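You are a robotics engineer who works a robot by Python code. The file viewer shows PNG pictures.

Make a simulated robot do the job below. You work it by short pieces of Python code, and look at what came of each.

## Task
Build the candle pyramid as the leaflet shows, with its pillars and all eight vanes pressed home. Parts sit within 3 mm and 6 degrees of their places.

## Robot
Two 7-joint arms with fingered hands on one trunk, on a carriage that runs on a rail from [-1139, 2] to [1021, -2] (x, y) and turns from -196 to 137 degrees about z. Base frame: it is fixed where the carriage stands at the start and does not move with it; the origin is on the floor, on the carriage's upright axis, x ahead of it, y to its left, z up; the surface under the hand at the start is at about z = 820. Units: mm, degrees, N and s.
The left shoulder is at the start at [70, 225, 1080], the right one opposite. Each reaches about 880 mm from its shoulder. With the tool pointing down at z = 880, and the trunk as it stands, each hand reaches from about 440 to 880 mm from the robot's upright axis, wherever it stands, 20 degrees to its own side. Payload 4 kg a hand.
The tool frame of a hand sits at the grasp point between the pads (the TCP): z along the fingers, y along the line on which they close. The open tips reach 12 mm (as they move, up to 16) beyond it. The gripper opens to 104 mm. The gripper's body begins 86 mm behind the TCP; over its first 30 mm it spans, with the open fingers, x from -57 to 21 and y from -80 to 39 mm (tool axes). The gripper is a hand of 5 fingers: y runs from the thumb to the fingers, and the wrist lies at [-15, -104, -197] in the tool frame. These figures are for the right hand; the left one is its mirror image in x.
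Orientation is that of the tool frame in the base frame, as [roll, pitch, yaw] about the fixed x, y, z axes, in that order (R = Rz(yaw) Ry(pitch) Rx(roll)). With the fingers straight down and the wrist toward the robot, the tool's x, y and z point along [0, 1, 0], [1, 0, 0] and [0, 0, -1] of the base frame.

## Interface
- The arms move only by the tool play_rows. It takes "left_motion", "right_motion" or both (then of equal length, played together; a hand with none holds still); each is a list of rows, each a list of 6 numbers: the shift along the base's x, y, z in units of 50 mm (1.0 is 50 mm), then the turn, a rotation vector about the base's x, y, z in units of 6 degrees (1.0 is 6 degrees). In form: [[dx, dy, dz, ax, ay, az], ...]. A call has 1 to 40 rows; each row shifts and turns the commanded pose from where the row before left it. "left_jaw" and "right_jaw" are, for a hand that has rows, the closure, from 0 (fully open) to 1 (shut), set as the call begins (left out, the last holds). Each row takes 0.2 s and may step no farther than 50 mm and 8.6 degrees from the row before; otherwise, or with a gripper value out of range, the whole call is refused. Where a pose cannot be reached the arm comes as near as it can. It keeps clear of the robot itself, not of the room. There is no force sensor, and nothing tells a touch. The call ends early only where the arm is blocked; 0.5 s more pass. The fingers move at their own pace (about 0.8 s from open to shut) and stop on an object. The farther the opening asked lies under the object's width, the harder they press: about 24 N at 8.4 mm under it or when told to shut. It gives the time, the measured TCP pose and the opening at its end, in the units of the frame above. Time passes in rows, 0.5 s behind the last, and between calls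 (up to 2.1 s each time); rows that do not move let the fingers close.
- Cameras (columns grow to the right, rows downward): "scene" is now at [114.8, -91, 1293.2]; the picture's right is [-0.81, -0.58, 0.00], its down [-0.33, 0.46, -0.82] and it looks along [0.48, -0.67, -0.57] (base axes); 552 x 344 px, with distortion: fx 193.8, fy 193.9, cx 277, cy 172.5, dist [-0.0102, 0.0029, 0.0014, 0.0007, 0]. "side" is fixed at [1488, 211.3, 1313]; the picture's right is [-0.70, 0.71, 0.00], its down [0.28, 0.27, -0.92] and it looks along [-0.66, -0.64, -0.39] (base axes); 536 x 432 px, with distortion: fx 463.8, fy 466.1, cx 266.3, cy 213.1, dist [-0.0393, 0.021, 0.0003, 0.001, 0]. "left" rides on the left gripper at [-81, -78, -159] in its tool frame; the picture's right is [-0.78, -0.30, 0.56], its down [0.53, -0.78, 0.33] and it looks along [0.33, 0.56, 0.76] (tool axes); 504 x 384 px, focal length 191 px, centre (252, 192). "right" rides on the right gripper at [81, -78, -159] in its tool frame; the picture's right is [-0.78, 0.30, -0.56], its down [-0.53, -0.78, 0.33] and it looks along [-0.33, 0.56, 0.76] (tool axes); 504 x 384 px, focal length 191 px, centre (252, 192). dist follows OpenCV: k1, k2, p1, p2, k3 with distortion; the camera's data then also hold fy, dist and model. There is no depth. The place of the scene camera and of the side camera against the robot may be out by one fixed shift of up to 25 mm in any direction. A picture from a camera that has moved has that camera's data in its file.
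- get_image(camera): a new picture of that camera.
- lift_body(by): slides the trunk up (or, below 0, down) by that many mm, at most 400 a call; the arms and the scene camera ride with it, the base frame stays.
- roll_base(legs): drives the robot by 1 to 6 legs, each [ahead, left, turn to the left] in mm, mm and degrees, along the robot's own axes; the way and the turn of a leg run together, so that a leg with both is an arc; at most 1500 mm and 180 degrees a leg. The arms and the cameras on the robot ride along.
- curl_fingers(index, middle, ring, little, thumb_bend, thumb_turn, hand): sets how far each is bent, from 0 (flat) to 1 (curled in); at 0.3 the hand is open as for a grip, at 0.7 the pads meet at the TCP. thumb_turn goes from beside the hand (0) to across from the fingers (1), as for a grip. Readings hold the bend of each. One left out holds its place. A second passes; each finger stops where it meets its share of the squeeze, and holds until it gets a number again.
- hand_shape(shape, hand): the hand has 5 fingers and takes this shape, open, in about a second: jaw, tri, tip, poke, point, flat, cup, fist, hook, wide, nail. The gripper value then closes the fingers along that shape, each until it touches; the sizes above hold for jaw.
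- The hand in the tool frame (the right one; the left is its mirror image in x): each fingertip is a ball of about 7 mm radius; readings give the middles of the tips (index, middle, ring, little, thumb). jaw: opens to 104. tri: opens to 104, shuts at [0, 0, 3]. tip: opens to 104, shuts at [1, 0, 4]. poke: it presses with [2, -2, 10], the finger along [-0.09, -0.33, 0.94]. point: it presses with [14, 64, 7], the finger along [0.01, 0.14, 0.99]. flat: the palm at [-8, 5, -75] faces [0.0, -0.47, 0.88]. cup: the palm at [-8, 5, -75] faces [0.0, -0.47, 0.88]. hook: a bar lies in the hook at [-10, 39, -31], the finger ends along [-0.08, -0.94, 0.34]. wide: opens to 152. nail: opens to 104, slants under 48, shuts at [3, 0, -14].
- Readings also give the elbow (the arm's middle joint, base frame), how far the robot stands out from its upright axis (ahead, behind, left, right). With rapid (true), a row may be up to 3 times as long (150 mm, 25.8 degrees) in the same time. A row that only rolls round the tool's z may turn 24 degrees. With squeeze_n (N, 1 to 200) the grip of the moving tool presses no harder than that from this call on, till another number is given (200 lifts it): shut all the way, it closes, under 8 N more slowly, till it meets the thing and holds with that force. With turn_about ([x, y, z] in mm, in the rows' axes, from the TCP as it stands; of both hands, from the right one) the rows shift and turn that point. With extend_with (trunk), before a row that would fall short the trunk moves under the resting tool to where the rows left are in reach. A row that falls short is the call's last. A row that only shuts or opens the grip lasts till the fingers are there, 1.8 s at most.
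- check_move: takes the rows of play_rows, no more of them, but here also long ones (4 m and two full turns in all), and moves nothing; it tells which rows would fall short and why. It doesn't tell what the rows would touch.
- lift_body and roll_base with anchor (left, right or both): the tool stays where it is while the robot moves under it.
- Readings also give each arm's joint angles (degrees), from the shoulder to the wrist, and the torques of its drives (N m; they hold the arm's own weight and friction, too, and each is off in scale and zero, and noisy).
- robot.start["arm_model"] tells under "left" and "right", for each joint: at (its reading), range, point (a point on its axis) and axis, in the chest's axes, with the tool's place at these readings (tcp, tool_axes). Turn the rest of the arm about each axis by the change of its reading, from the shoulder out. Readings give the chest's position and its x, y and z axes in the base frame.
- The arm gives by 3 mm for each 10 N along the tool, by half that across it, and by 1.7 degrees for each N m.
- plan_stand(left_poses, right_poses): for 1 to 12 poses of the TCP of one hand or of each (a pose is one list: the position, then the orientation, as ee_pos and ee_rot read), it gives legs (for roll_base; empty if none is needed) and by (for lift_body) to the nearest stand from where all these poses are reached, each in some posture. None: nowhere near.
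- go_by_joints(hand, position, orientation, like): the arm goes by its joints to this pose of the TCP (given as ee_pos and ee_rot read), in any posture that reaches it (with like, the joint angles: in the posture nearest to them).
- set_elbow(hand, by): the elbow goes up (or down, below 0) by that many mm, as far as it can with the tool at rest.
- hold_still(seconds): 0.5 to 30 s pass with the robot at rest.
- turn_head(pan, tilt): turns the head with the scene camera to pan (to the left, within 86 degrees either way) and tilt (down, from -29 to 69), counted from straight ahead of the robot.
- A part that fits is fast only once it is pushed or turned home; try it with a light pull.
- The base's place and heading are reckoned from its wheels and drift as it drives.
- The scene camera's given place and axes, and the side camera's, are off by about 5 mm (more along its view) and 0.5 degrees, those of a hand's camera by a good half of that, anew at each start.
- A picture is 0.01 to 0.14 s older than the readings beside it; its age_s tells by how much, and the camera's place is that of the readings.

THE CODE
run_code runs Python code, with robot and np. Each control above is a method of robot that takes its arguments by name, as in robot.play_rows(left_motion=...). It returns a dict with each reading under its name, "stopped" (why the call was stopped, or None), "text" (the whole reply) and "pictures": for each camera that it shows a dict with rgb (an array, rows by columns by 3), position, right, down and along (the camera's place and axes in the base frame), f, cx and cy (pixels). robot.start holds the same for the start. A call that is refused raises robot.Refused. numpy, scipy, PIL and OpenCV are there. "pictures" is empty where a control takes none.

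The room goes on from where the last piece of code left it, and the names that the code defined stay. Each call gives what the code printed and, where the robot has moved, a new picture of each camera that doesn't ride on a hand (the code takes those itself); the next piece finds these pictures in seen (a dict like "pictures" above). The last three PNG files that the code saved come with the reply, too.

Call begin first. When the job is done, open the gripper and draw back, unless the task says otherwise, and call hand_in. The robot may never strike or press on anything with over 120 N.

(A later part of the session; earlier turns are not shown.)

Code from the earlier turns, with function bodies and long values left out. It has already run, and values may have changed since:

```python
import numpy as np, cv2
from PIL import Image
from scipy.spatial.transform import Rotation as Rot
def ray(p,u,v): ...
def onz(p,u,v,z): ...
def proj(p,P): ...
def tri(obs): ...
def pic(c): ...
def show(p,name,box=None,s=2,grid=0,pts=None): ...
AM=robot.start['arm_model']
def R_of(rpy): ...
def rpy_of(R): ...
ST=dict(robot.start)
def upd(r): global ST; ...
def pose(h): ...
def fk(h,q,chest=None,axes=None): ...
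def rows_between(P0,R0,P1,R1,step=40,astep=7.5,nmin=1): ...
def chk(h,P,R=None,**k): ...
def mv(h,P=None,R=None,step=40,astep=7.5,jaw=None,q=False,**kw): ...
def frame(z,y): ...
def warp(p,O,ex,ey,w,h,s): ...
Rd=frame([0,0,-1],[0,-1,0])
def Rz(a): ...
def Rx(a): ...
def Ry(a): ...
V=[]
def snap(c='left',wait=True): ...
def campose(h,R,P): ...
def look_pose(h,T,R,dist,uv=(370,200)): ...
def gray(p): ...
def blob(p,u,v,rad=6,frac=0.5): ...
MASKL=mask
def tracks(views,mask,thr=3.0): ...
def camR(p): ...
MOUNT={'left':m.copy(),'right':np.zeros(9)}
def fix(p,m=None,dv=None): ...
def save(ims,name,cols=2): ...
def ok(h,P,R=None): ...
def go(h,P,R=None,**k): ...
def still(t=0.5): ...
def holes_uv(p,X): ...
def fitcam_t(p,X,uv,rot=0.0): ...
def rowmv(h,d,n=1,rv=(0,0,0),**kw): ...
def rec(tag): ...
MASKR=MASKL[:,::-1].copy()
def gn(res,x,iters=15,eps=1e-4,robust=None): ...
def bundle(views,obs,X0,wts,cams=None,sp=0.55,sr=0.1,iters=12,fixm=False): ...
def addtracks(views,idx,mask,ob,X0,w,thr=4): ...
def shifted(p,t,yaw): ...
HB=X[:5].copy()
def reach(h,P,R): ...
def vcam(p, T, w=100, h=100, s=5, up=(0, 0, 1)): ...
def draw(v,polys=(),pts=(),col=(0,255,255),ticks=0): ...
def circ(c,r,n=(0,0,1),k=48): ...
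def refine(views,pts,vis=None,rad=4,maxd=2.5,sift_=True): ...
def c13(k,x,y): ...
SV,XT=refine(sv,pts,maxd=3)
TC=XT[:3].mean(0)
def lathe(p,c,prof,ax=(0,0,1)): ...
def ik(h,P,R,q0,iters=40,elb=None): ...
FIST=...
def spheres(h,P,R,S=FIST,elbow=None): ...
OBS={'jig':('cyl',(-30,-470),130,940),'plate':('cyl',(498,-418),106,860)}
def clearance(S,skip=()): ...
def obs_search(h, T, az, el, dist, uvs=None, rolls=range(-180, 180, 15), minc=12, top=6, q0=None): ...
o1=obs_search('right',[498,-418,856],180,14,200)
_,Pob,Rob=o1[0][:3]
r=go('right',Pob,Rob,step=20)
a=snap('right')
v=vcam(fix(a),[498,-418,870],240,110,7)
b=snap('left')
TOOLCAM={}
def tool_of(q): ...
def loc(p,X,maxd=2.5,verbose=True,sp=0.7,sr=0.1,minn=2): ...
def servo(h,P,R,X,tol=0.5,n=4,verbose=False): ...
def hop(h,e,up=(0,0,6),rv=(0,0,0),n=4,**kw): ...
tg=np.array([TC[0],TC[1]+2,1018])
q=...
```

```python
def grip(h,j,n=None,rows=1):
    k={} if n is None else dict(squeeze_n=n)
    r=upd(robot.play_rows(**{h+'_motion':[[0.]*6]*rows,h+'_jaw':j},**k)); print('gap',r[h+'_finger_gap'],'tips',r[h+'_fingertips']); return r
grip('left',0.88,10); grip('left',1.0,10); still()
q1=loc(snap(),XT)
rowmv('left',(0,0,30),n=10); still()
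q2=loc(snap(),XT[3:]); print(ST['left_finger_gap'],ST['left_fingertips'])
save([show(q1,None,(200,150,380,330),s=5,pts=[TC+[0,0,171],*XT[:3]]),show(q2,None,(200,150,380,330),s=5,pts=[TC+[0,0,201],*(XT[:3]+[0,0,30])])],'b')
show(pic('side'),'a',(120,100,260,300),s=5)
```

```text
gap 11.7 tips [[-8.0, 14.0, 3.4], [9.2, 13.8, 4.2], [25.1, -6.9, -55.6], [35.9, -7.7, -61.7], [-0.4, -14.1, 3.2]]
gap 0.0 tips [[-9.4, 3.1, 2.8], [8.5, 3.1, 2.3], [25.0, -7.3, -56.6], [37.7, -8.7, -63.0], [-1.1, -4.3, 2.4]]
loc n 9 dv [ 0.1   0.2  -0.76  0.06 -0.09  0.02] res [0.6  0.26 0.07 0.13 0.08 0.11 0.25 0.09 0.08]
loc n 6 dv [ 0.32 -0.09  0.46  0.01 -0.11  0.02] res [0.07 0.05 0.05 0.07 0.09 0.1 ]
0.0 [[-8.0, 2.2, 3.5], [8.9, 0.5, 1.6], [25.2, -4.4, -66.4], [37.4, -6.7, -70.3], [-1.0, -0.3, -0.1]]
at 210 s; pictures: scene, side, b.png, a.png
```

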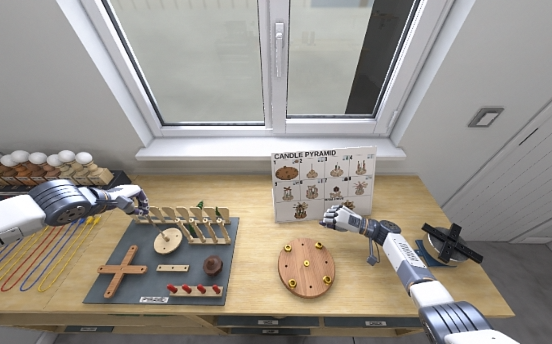

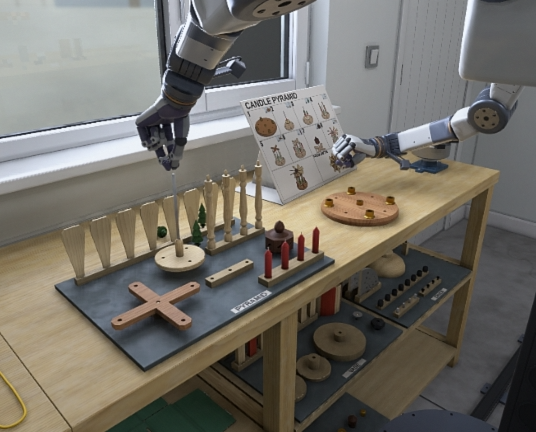

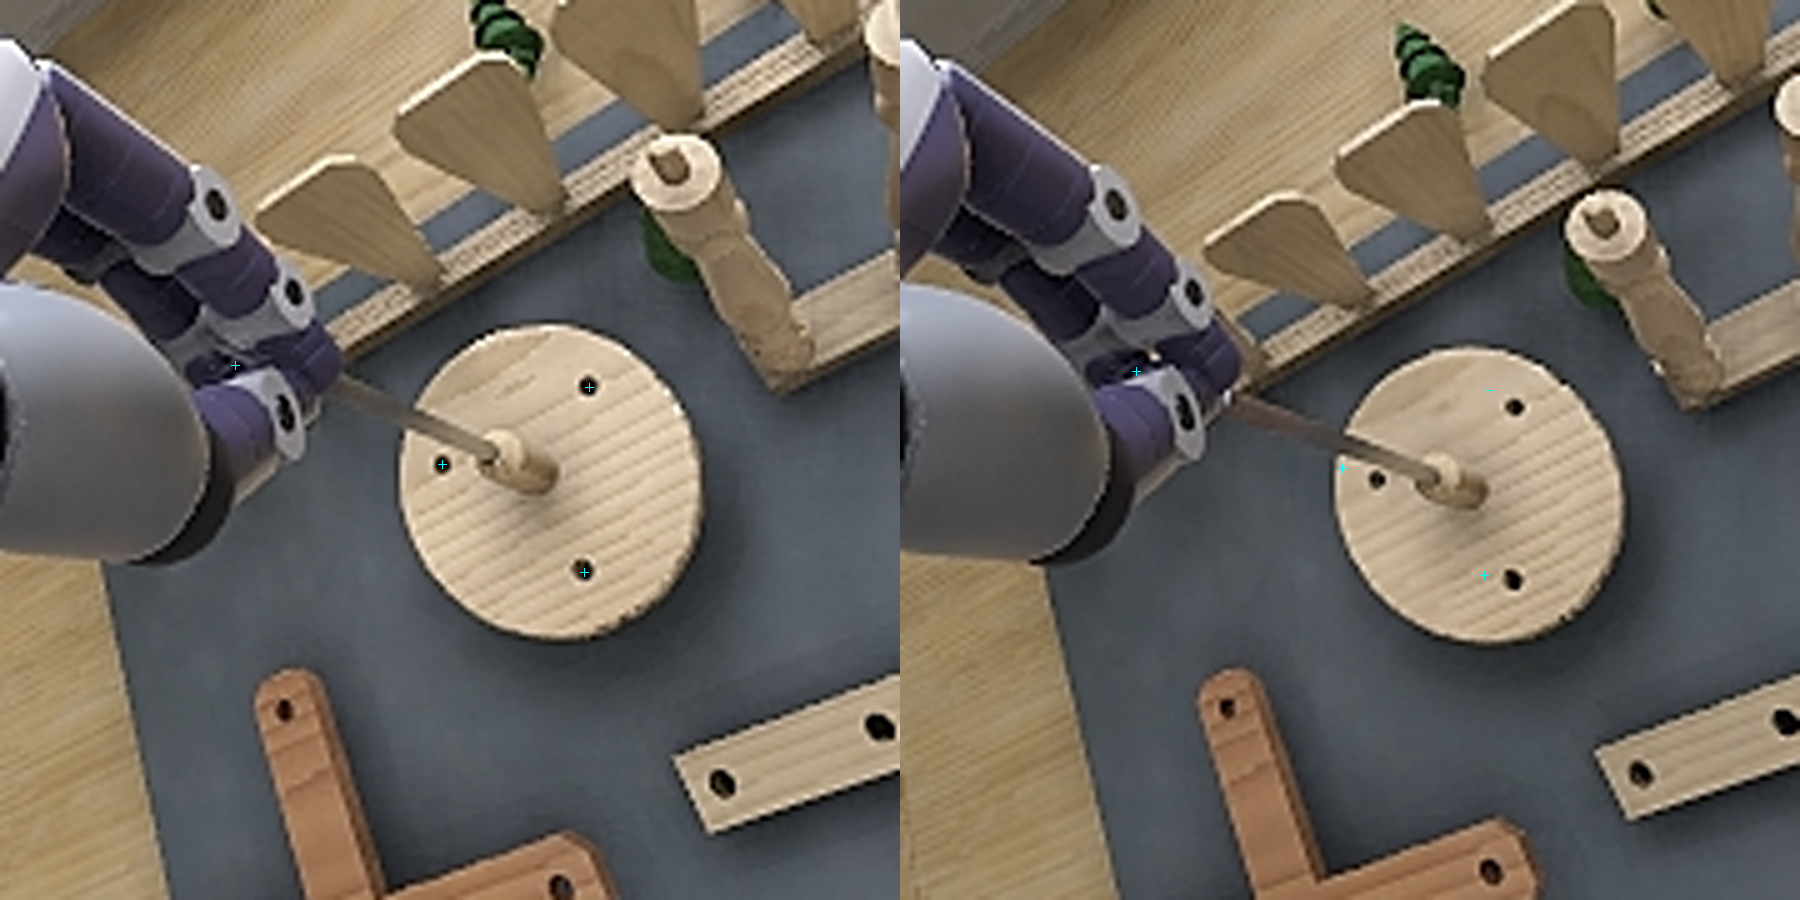

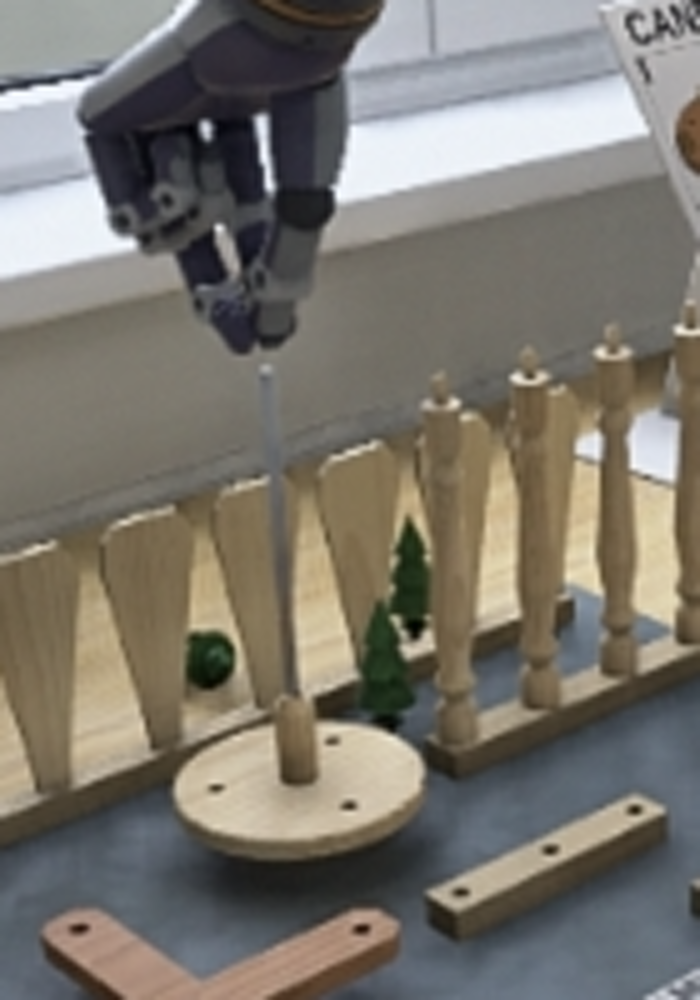

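```python
rowmv('left',(0,0,35),n=2)
upd(robot.hand_shape(shape='tip',hand='left')); grip('left',0.72)
def servo(h,P,R,X,tol=0.5,n=3,verbose=False,up=(0,0,6),ztol=1.0):
    for i in range(n+1):
        q=loc(snap(h),X,verbose=verbose,sp=1.0,sr=0.15); Pt,Rt=tool_of(q); e=np.array(P)-Pt; rv=np.degrees(Rot.from_matrix(R@Rt.T).as_rotvec())
        if np.linalg.norm(e[:2])<tol and abs(e[2])<ztol and np.linalg.norm(rv)<0.5 or i==n: break
        if np.linalg.norm(e)>12: rowmv(h,e,n=int(np.linalg.norm(e)/8)+1,rv=rv); still()
        else: hop(h,e,up,rv)
    print('servo',i,'at',Pt,'err',-e,'rot',-rv)
    return q
q=servo('left',[TC[0]+0.7,TC[1]-0.3,1016],Rd,XT,verbose=True)
grip('left',0.8,12); qa=loc(snap(),XT)
grip('left',1.0,12); still(); q1=loc(snap(),XT)
rowmv('left',(0,0,8),n=5); still()
q2=loc(snap(),XT[3:]); print(ST['left_finger_gap'],ST['left_fingertips'])
save([show(qa,None,(220,190,360,300),s=6,pts=[TC+[0,0,171],*XT[:3]]),show(q1,None,(220,190,360,300),s=6,pts=[TC+[0,0,171],*XT[:3]]),show(q2,None,(220,190,360,300),s=6,pts=[TC+[0,0,179],*(XT[:3]+[0,0,8])]),show(pic('side'),None,(120,130,260,290),s=4)],'b')
```

```text
gap 29.4 tips [[-0.1, 20.5, 3.4], [9.3, -4.2, -47.3], [24.8, -6.5, -54.5], [35.8, -8.3, -62.5], [-0.2, -22.2, 2.8]]
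loc n 9 dv [-0.38 -0.17  1.16  0.03 -0.08  0.09] res [0.15 0.13 0.19 0.17 0.03 0.08 0.06 0.03 0.12]
loc n 9 dv [-0.23  0.23  1.61  0.01  0.07  0.01] res [0.2  0.06 0.23 0.02 0.1  0.13 0.13 0.08 0.14]
loc n 9 dv [ 0.71 -0.65  0.1  -0.08  0.02  0.02] res [0.32 0.1  0.21 0.02 0.15 0.11 0.2  0.12 0.12]
loc n 9 dv [ 0.62  0.76  1.89  0.07 -0.02 -0.04] res [0.19 0.04 0.26 0.14 0.13 0.04 0.1  0.04 0.05]
servo 3 at [1019.5  -496.98 1016.25] err [0.62 0.59 0.25] rot [-0.06 -0.3   0.07]
gap 17.7 tips [[-0.2, 16.9, 3.8], [8.1, -3.9, -47.6], [24.8, -6.5, -54.5], [36.8, -8.5, -60.9], [-0.3, -17.7, 2.8]]
loc n 9 dv [ 0.44  1.11  1.14  0.05 -0.06 -0.03] res [0.16 0.14 0.41 0.02 0.22 0.11 0.22 0.16 0.05]
gap 0.1 tips [[-5.8, 1.6, 4.7], [8.1, -4.3, -49.6], [25.8, -7.2, -58.2], [36.1, -7.6, -63.8], [1.6, -11.7, 3.4]]
loc n 6 dv [ 0.16  1.05  0.82  0.07 -0.1  -0.03] res [0.03 0.1  0.06 0.26 0.13 0.04]
loc n 6 dv [ 0.18 -0.2   0.94 -0.02 -0.07  0.02] res [0.08 0.11 0.13 0.06 0.05 0.06]
0.1 [[-2.2, -0.5, 3.7], [7.4, -3.8, -46.7], [25.2, -7.3, -56.3], [35.8, -8.4, -61.9], [7.4, -4.7, 2.1]]
at 226 s; pictures: scene, side, b.png
```

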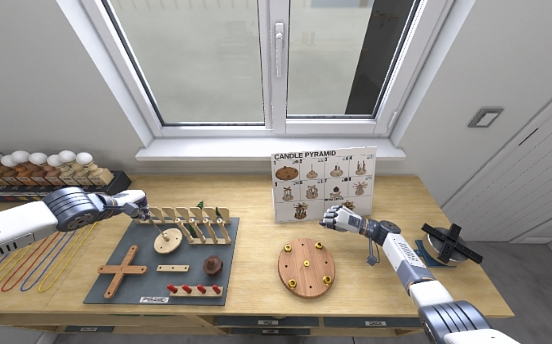

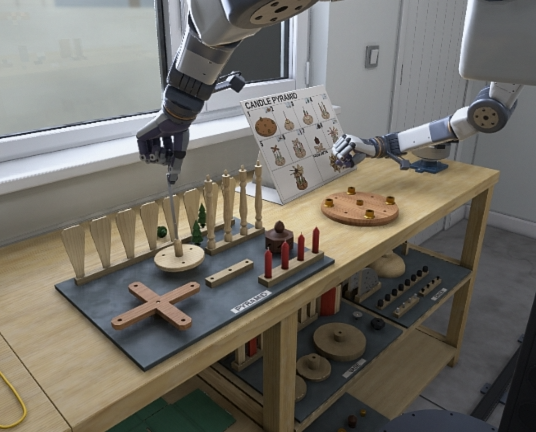

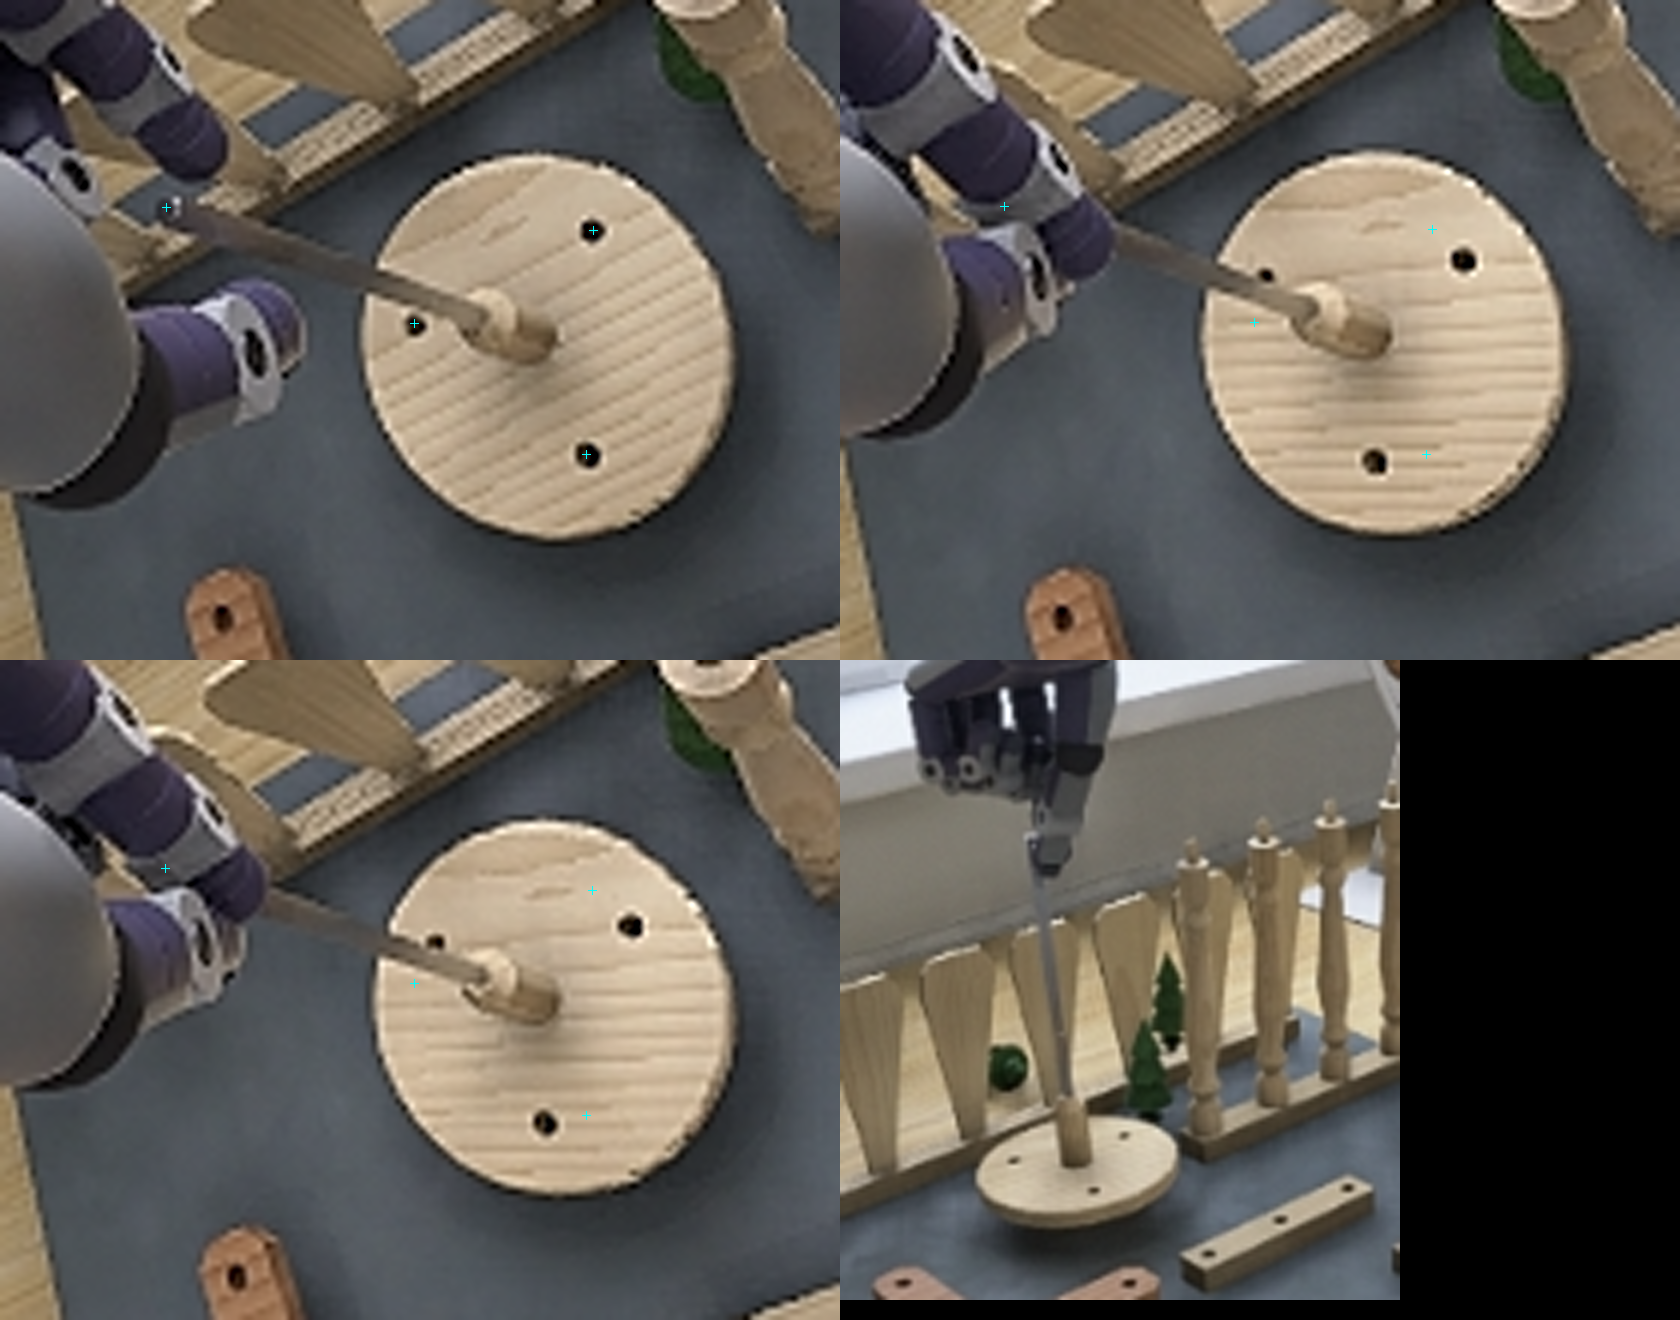

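```python
grip('left',0.7); still(1.0)
q=loc(snap(),XT[3:]); 
rowmv('left',(0,0,40),n=4); still()
q2=loc(snap(),XT[3:])
save([show(q,None,(220,190,360,300),s=6,pts=[TC+[0,0,171],TC]),show(pic('side'),None,(120,130,260,290),s=4),draw(vcam(fix(snap('right')),TC+[0,0,70],200,280,3))],'b',3)
```

```text
gap 31.4 tips [[-0.7, 22.2, 3.8], [7.4, -3.8, -46.7], [25.2, -7.3, -56.3], [35.8, -8.4, -61.9], [0.4, -22.7, 3.0]]
loc n 6 dv [ 0.17 -0.22  0.98 -0.02 -0.07  0.02] res [0.1  0.09 0.11 0.06 0.04 0.05]
loc n 6 dv [ 0.33  0.54  0.01  0.07 -0.04 -0.08] res [0.15 0.07 0.06 0.11 0.06 0.06]
at 232 s; pictures: scene, side, b.png
```

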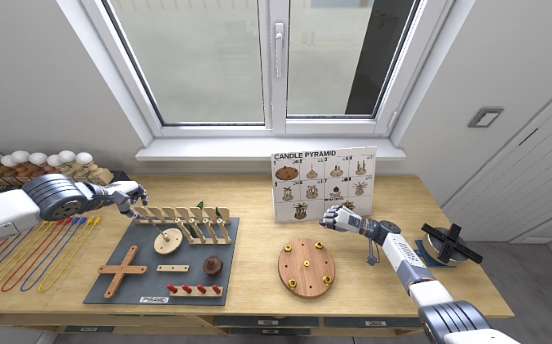

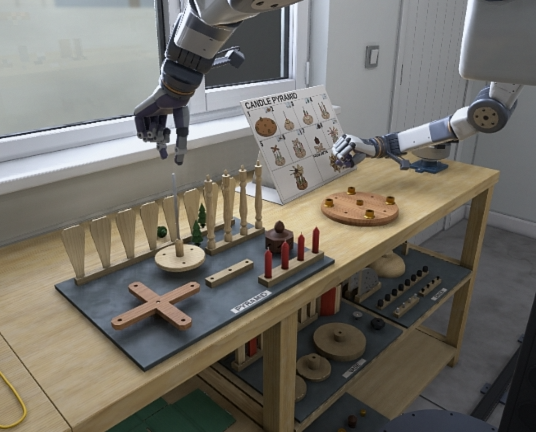

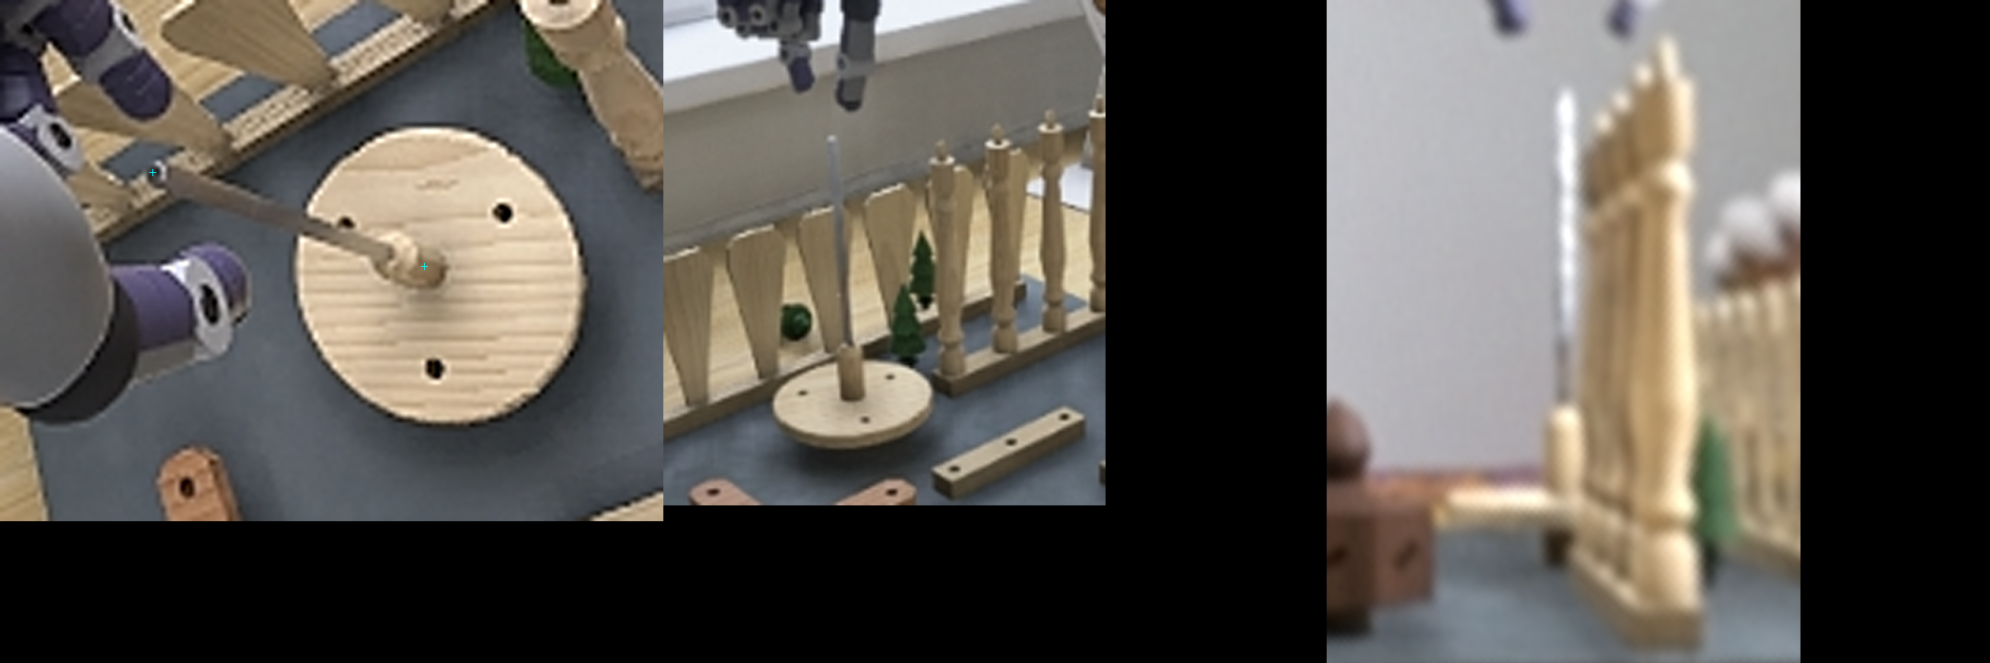

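```python
def Rside(al,tilt=0):
    a=np.array([np.cos(np.radians(al)),np.sin(np.radians(al)),0]); x=np.array([0,0,-1.]); R=np.stack([x,np.cross(a,x),a],1)
    return R@Ry(tilt)
OBS.pop('lefthand');OBS.pop('tt')
OBS.update(pillars=('box',(785,-510,820),(945,-483,1012)),vanes=('box',(775,-600,820),(1215,-578,955)),candles=('box',(775,-345,820),(950,-312,915)),hub=('cyl',(820,-405),35,905),cross=('cyl',(1139,-393),85,857))
for al in (170,185,200,215,230):
    for P in ([1018,-497,1005],[1018,-497,1200],[498,-418,1200],[498,-418,1005]):
        R=Rside(al); q,pts=ik('left',np.array(P,float),R,ST['left_joint angles'])
        print(al,P,None if q is None else (q.round(),clearance(spheres('left',np.array(P,float),R,elbow=pts[3]))),reach('left',P,R))
```

```text
170 [1018, -497, 1005] None False
170 [1018, -497, 1200] None True
170 [498, -418, 1200] (array([ 16.,  26., -45., 121.,  52., -22.,  71.]), (156.4, 'candles', 14)) True
170 [498, -418, 1005] (array([ 32.,  30., -86.,  90.,  52.,  23.,  77.]), (45.3, 'candles', 6)) True
185 [1018, -497, 1005] (array([  44.,   58., -103.,   43.,   41.,   81.,  127.]), (45.3, 'vanes', 1)) True
185 [1018, -497, 1200] (array([-60., 105.,  11.,  80.,  47.,  69., 129.]), (163.8, 'pillars', 1)) True
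185 [498, -418, 1200] (array([  61.,   35., -103.,  127.,  136.,   49.,   10.]), (211.3, 'pillars', 14)) True
185 [498, -418, 1005] (array([ -2.,  17., -45.,  95., -10.,   8., 110.]), (63.9, 'candles', 6)) True
200 [1018, -497, 1005] (array([ 30.,  66., -84.,  62.,  47.,  64., 115.]), (56.3, 'vanes', 1)) True
200 [1018, -497, 1200] (array([-14.,  94., -27.,  94.,  50.,  49., 120.]), (163.9, 'pillars', 1)) True
200 [498, -418, 1200] (array([ 12.,  21., -61., 129., 141.,  44., -37.]), (163.6, 'candles', 15)) True
200 [498, -418, 1005] (array([-15.,   4., -35.,  97.,  10.,   8.,  74.]), (80.0, 'plate', 3)) True
215 [1018, -497, 1005] (array([ 29.,  70., -88.,  76.,  72.,  59.,  94.]), (66.9, 'vanes', 1)) True
215 [1018, -497, 1200] (array([ 39.,  96., -80., 107.,  76.,  41.,  94.]), (162.3, 'pillars', 1)) True
215 [498, -418, 1200] (array([-29., -18., -38., 127., -31., -19.,  88.]), (266.6, 'pillars', 4)) True
215 [498, -418, 1005] (array([-28., -17., -23.,  95., -15.,  15.,  80.]), (80.0, 'plate', 3)) False
230 [1018, -497, 1005] (array([ 24.,  70., -85.,  86.,  94.,  61.,  73.]), (60.5, 'pillars', 2)) True
230 [1018, -497, 1200] (array([  67.,   96., -109.,  117.,  106.,   44.,   62.]), (159.6, 'pillars', 1)) True
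230 [498, -418, 1200] (array([-24., -15., -50., 120., -87., -37., 141.]), (275.0, 'plate', 3)) True
230 [498, -418, 1005] None False
at 232 s; pictures: scene, side
```

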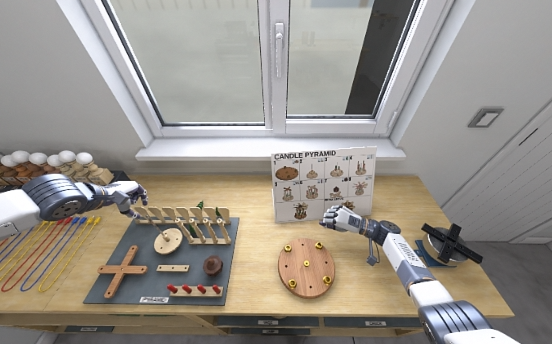

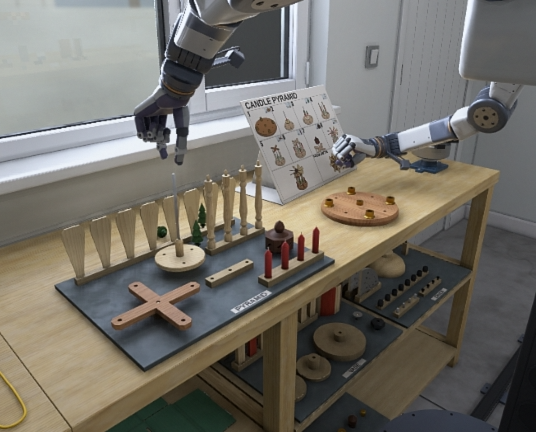

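```python
go('left',[1070,-450,1170],q=True)
upd(robot.hand_shape(shape='tri',hand='left')); grip('left',0.65)
Rs=Rside(212); a=Rs[:,2]
G=np.array([TC[0],TC[1],1003])-a*2.2
r=go('left',G-a*50+[0,0,150],Rs); print(r['left_elbow'])
r=go('left',G-a*50,Rs,step=20); print(r['left_elbow']); still()
q=fix(snap()); show(q,'b',s=2.5,pts=[TC+[0,0,171],TC+[0,0,140],TC+[0,0,100],*HB])
```

```text
gap 36.5 tips [[-9.3, 25.4, 3.5], [9.4, 25.7, 3.9], [25.2, -7.3, -56.3], [35.8, -8.4, -61.9], [0.2, -25.9, 3.6]]
left at [1060.2 -469.2 1152.8] err [-2.25  0.41 -0.2 ] ang 0.4 gap 36.2 q [158.2, 142.6, -146.7, 94.6, 129.5, -44.2, 5.0]
[1035.7, 12.4, 1127.9]
NOT OK [1062.45 -469.61 1003.  ] left hand would fall short: row 1, 2, 3, 4 (row 1: joint 2, 3 at its end (1 is at the shoulder); short by 5.0 mm and 0.0 degrees; another posture of the arm reaches the last pose; with extend_with the robot looks for a place from which the rows are in reach)
left fingertips at the last pose, as now bent (base frame): [[1074.0, -493.0, 1013.0], [1074.0, -494.0, 995.0], [1108.0, -434.0, 979.0], [111
Traceback (most recent call last):
  File "code41", line 7, in <module>
    r=go('left',G-a*50,Rs,step=20); print(r['left_elbow']); still()
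  File "code17", line 13, in go
    if not ok(h,P,R): raise RuntimeError('unreachable')
                      ^^^^^^^^^^^^^^^^^^^^^^^^^^^^^^^^^
RuntimeError: unreachable
at 240 s; pictures: scene, side
```

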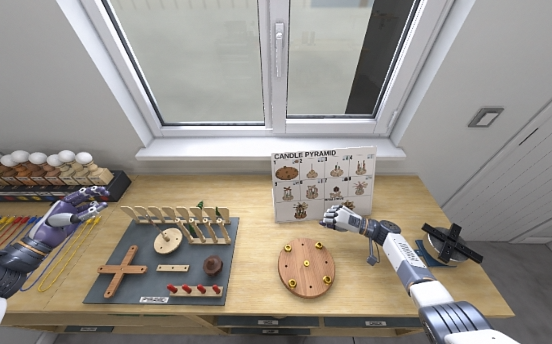

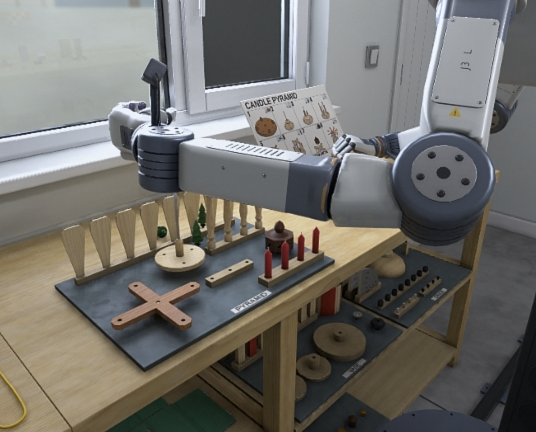

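```python
def postures(h,P,R,n=40,seed=0,S=FIST):
    rs=np.random.RandomState(seed); rng=np.array(AM[h]['range']); out=[]
    for i in range(n):
        q0=rng[:,0]+(rng[:,1]-rng[:,0])*(0.15+0.7*rs.rand(7)); q,pts=ik(h,np.array(P,float),R,q0,40)
        if q is not None and not any(np.abs(q-o[1]).max()<25 for o in out): out.append((np.minimum(q-rng[:,0],rng[:,1]-q).min(),q,pts[3],clearance(spheres(h,np.array(P,float),R,S,elbow=pts[3]))))
    out.sort(key=lambda o:-o[0])
    for o in out[:8]: print('mg %.0f'%o[0],o[1].round(),'elbow',o[2].round(),o[3])
    return out
print('grasp');postures('left',G,Rs)
print('plate');postures('left',[498,-418,1010],Rside(170))
print('high');postures('left',[1080,-440,1220],Rs);
print(ok('left',[1080,-440,1220],Rs))
```

```text
grasp
code33:15: RuntimeWarning: divide by zero encountered in scalar divide
  dq*=min(1,25/np.abs(dq).max()); q=np.clip(q+dq,rng[:,0]+2,rng[:,1]-2)
mg 62 [ 11.  67. -61.  73.  55.  53. 103.] elbow [1128. -106. 1241.] (65.4, 'vanes', 1)
mg 58 [ -7.  59. -29.  73.  32.  45. 114.] elbow [1109.  -64. 1201.] (65.4, 'vanes', 1)
mg 54 [ 33.  69. -93.  73.  69.  61.  98.] elbow [1132. -143. 1266.] (65.4, 'vanes', 1)
mg 40 [ -8.  23.  27.  73. 124. -54. -15.] elbow [ 962.  -45. 1074.] (65.4, 'vanes', 1)
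mg 36 [   8.   67.  -57.   73. -128.  -52.  -76.] elbow [1127. -100. 1237.] (65.4, 'vanes', 1)
mg 31 [-13.  42.   1.  73. -12.  42. 141.] elbow [1050.  -30. 1134.] (65.4, 'vanes', 1)
mg 25 [ 14.   2.  65.  73.  79. -84.  -9.] elbow [ 854. -159. 1056.] (65.4, 'vanes', 1)
plate
mg 53 [ 31.  31. -84.  91.  50.  22.  78.] elbow [ 977. -228. 1125.] (49.1, 'candles', 6)
mg 50 [ 18.  27. -65.  91.   4.  15. 114.] elbow [ 961. -173. 1090.] (49.1, 'candles', 6)
mg 38 [  49.   29. -109.   91.   79.   36.   63.] elbow [ 969. -296. 1176.] (49.1, 'candles', 6)
mg 36 [  32.   31.  -84.   91. -128.  -22. -103.] elbow [ 978. -230. 1126.] (49.1, 'candles', 6)
mg 28 [  56.   26. -119.   91.  -93.  -44. -118.] elbow [ 955. -324. 1200.] (49.1, 'candles', 6)
mg 16 [ -8.  -7. -12.  91.  86. -52.  -7.] elbow [ 777.  -40. 1047.] (49.1, 'candles', 6)
mg 12 [  4.  18. -43.  91. -55.  23. 160.] elbow [ 914. -109. 1058.] (49.1, 'candles', 6)
mg 11 [ 11.  24. -55.  91. 153. -17. -41.] elbow [ 943. -144. 1074.] (49.1, 'candles', 6)
high
mg 42 [-17.  32.  48. 102. 113. -57.  24.] elbow [1013.    2. 1111.] (224.6, 'pillars', 1)
mg 42 [  43.  105.  -89.  102. -120.  -50.  -67.] elbow [1155.  -23. 1431.] (224.6, 'pillars', 1)
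mg 41 [  13.  106.  -67.  102. -111.  -58.  -72.] elbow [1152.  -58. 1461.] (224.6, 'pillars', 1)
mg 38 [ -3. 109. -56. 102.  74.  64. 106.] elbow [1148.  -84. 1478.] (224.6, 'pillars', 1)
mg 33 [-20. 114. -47. 102. -99. -72. -76.] elbow [1138. -124. 1496.] (224.6, 'pillars', 1)
mg 18 [ 17.  12.  70. 102.  80. -97.  28.] elbow [ 910. -174. 1071.] (144.5, 'candles', 15)
mg 17 [ -16.   31.   49.  102.  -69.   59. -155.] elbow [1007.   -5. 1105.] (224.6, 'pillars', 1)
mg 11 [159.  66. 133. 102.  82.  73. 104.] elbow [1137. -127. 1497.] (224.6, 'pillars', 1)
True
at 240 s; pictures: scene, side
```

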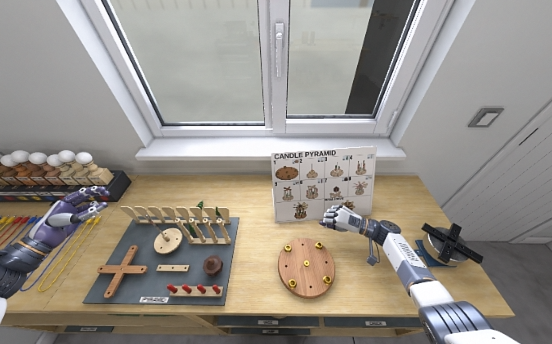

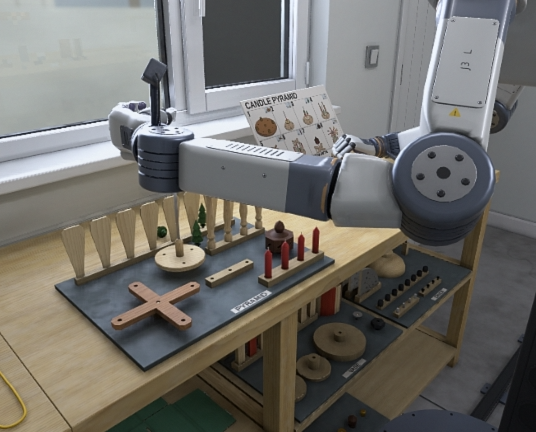

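```python
go('left',[1080,-440,1220],Rs)
Pj=np.array([1020,-440,1170.])
q,pts=ik('left',Pj,Rs,[0,65,-40,95,45,40,110]); print(q,pts[3])
def gj(h,P,R,like):
    r=upd(robot.go_by_joints(hand=h,position=list(map(float,P)),orientation=list(map(float,rpy_of(R))),like=list(map(float,like))))
    print(h,'at',r[h+'_ee_pos'],r[h+'_joint angles'],r[h+'_elbow']); return r
gj('left',Pj,Rs,q)
r=go('left',G-a*50+[0,0,110],Rs); print(r['left_elbow'])
r=go('left',G-a*50,Rs,step=20); print(r['left_elbow']); still()
q=fix(snap()); show(q,'b',s=2.5,pts=[TC+[0,0,171],TC+[0,0,140],TC+[0,0,100],*HB])
```

```text
left at [1080.3 -438.8 1221.3] err [0.3 1.2 1.3] ang 0.3 gap 36.2 q [147.6, 136.5, -136.3, 101.9, 134.2, -42.6, 11.7]
[-32.91 108.42 -34.36 107.28  84.85  69.47  91.02] [1147.88 -134.63 1454.91]
code43:8: UserWarning: Gimbal lock detected. Setting third angle to zero since it is not possible to uniquely determine all angles.
  gj('left',Pj,Rs,q)
left at [1020.0, -439.6, 1168.4] [-27.7, 107.0, -37.5, 107.6, 83.4, 67.0, 91.2] [1148.6, -124.2, 1452.5]
left at [1063.5 -471.  1114.3] err [ 1.05 -1.39  1.3 ] ang 0.5 gap 36.2 q [-28.1, 85.1, -20.4, 88.7, 57.7, 52.0, 108.0]
[1158.1, -69.0, 1342.4]
left at [1061.3 -468.9 1003.4] err [-1.15  0.71  0.4 ] ang 0.1 gap 36.2 q [-8.7, 63.5, -31.4, 68.8, 34.6, 52.5, 116.4]
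[1120.7, -60.4, 1219.7]
at 251 s; pictures: scene, side, b.png
```

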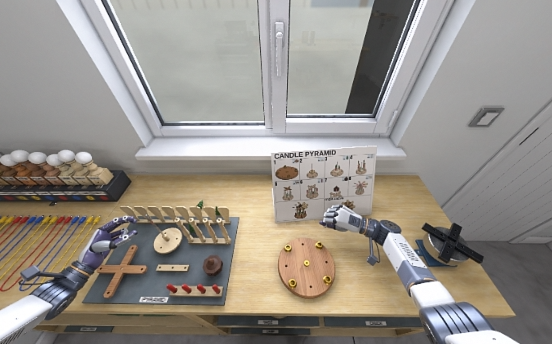

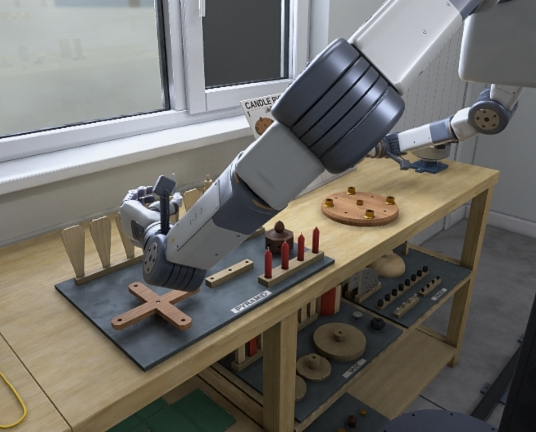

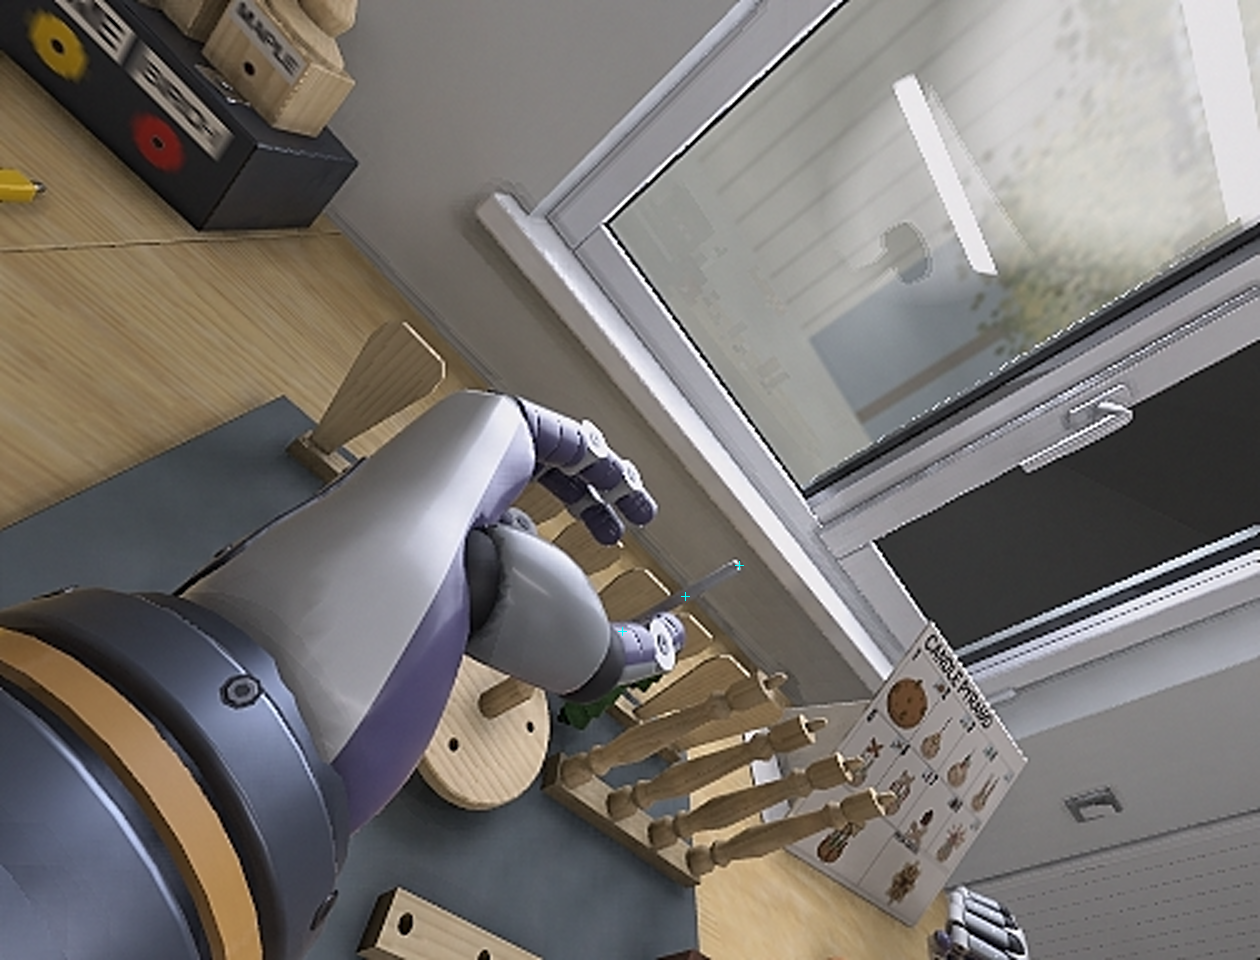

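```python
go('left',G,Rs,step=10); still()
q=servo('left',G,Rs,XT[3:],verbose=True,n=2)
print(pose('left')[0]-G)
grip('left',0.82,12); qa=fix(snap())
grip('left',1.0,12); still(); q1=fix(snap()); print(ST['left_fingertips'])
rowmv('left',(0,0,6),n=4); still()
q2=fix(snap()); print(ST['left_finger_gap'],ST['left_fingertips'])
save([show(x,None,(130,170,330,330),s=4.5) for x in (qa,q1,q2)]+[draw(vcam(fix(snap('right')),TC+[0,0,70],200,240,3))],'b')
```

```text
left at [1020.8 -496.  1002.7] err [ 0.76  0.1  -0.3 ] ang 0.1 gap 36.2 q [-6.1, 60.7, -31.3, 73.6, 34.5, 45.4, 112.8]
loc: too few 0
loc: too few 0
loc: too few 0
servo 2 at [1019.3  -496.4  1002.26] err [-0.74 -0.3  -0.74] rot [-0.03  0.01 -0.17]
[-0.94  0.4  -2.  ]
gap 19.6 tips [[-8.9, 14.7, 2.4], [9.5, 15.8, 3.6], [25.5, -7.0, -55.9], [36.8, -8.1, -61.9], [-0.1, -15.6, 2.3]]
gap 1.6 tips [[-8.1, 6.7, 4.6], [7.7, 6.9, 3.4], [25.1, -6.7, -57.7], [35.7, -8.0, -64.0], [0.1, -9.9, 2.8]]
[[-8.8, 6.5, 4.7], [7.7, 6.9, 3.4], [25.7, -7.5, -62.4], [35.6, -7.4, -68.6], [0.1, -9.9, 2.8]]
1.4 [[-8.2, 7.0, 2.9], [7.7, 6.9, 3.4], [25.4, -5.2, -64.7], [36.6, -6.6, -71.6], [0.1, -9.9, 2.8]]
at 261 s; pictures: scene, side, b.png
```

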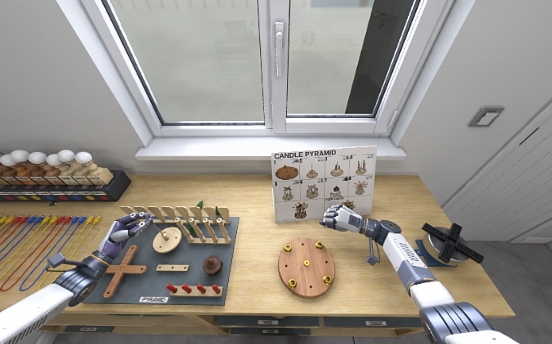

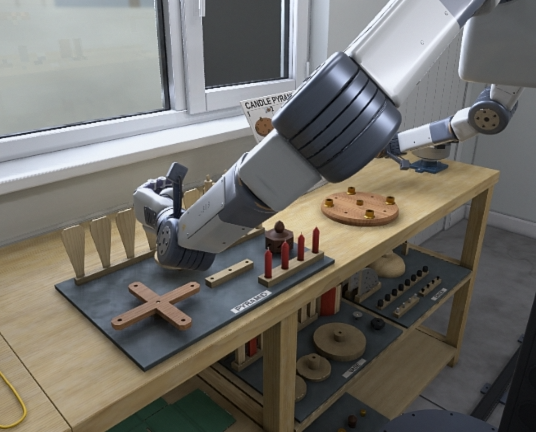

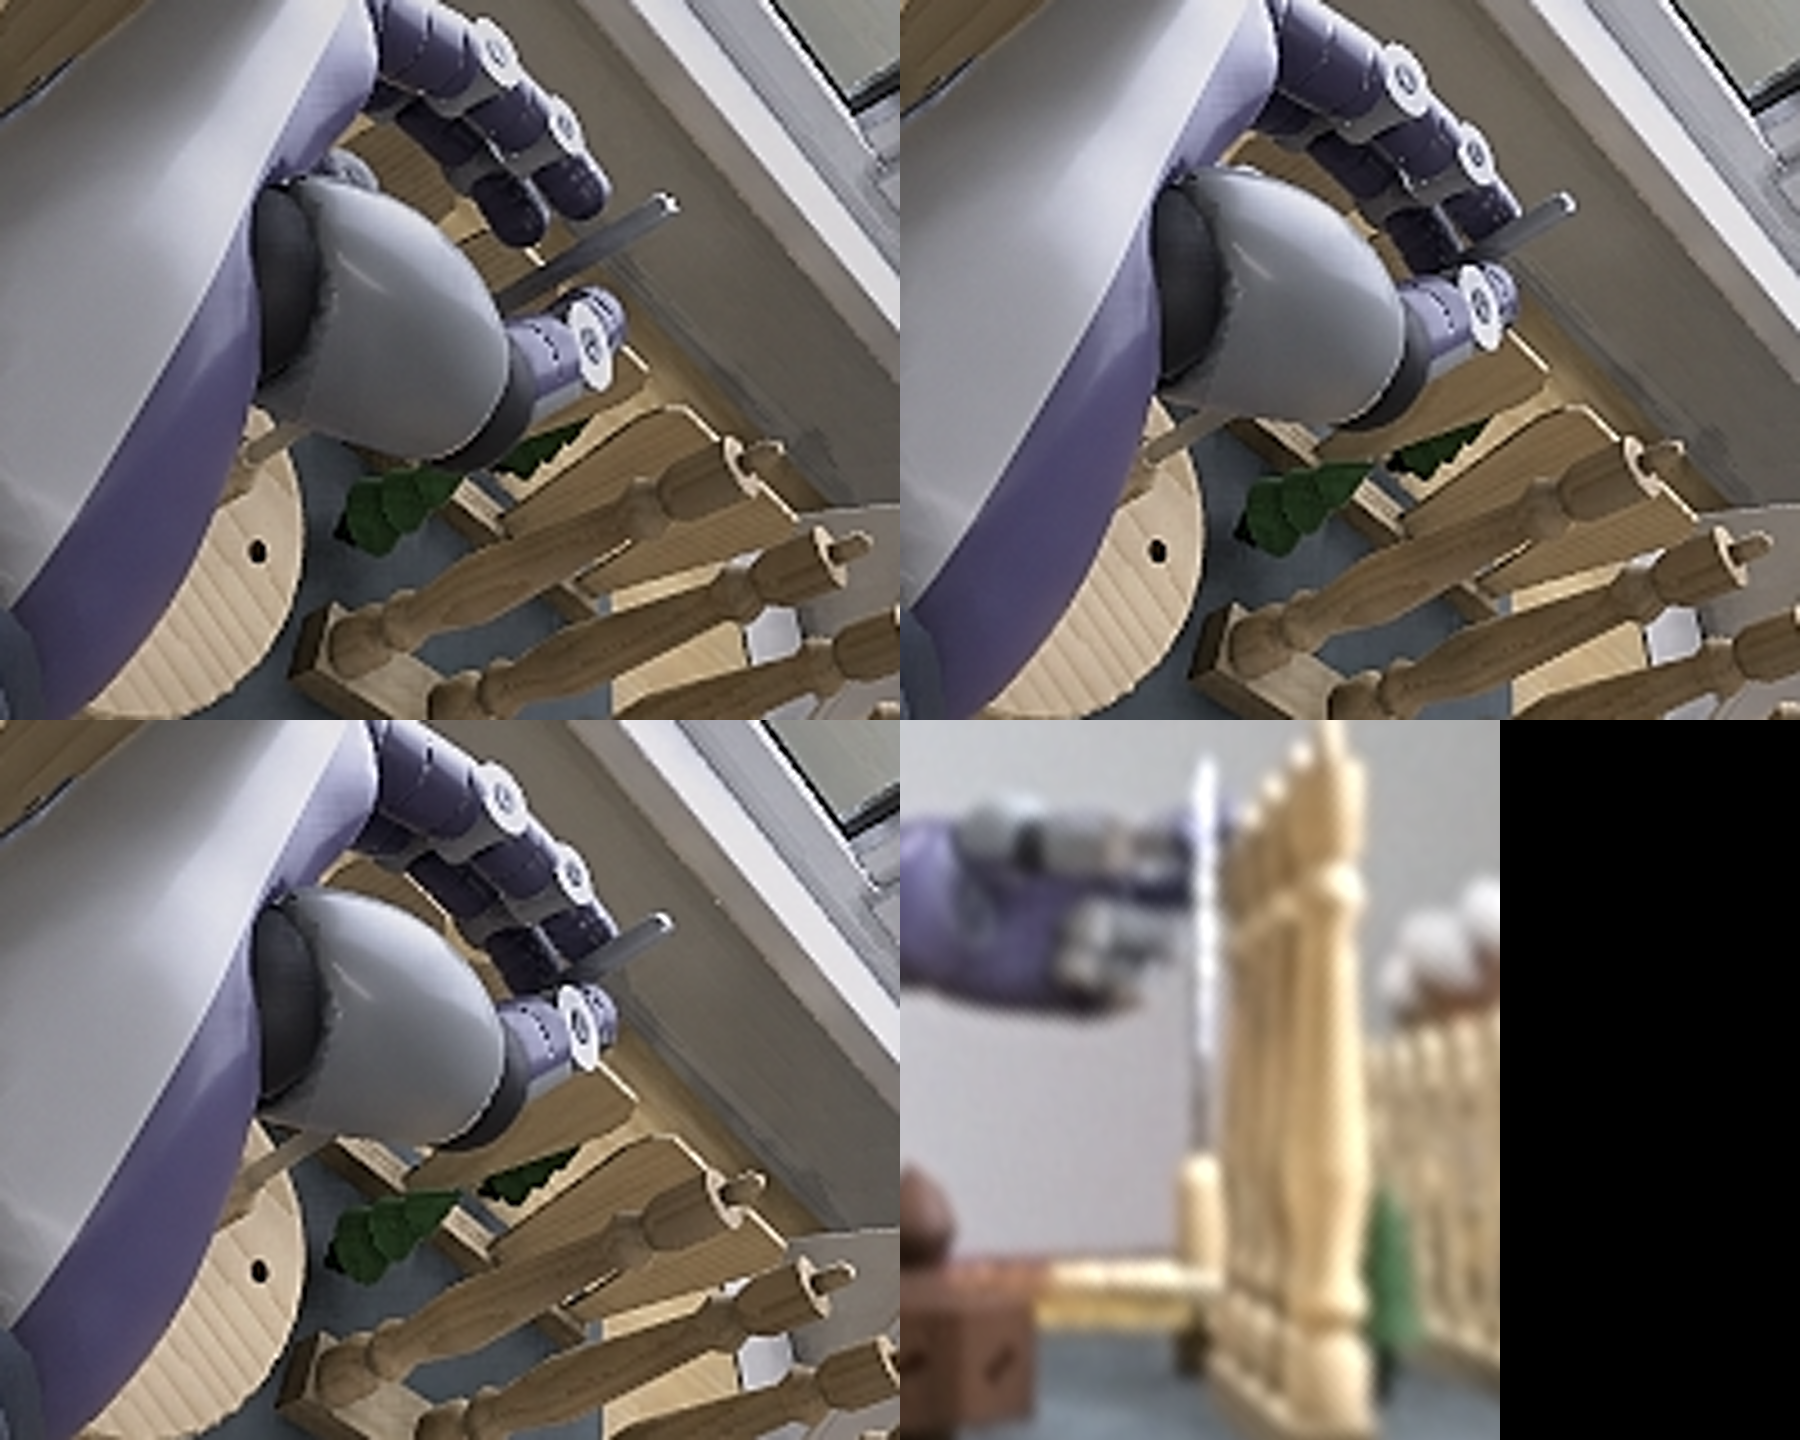

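```python
rowmv('left',(0,0,25),n=8); go('left',pose('left')[0]+[0,0,85],Rs,step=12); still()
q1=fix(snap()); print(ST['left_fingertips'])
w1=draw(vcam(fix(snap('right')),TC+[0,0,110],200,240,3))
save([show(q1,None,(100,170,330,380),s=3.5),w1],'b')
P=pose('left')[0]
print(ok('left',[P[0]-30,-410,P[2]],Rs))
```

```text
left at [1020.4 -497.  1117. ] err [-1.  -1.4  0.8] ang 0.2 gap 1.1 q [-24.2, 77.8, -15.0, 94.1, 53.1, 39.3, 105.2]
[[-8.0, 6.9, 3.0], [8.1, 6.1, 3.8], [25.0, -4.5, -64.7], [36.6, -6.6, -71.6], [0.1, -9.9, 2.8]]
True
at 266 s; pictures: scene, side, b.png
```

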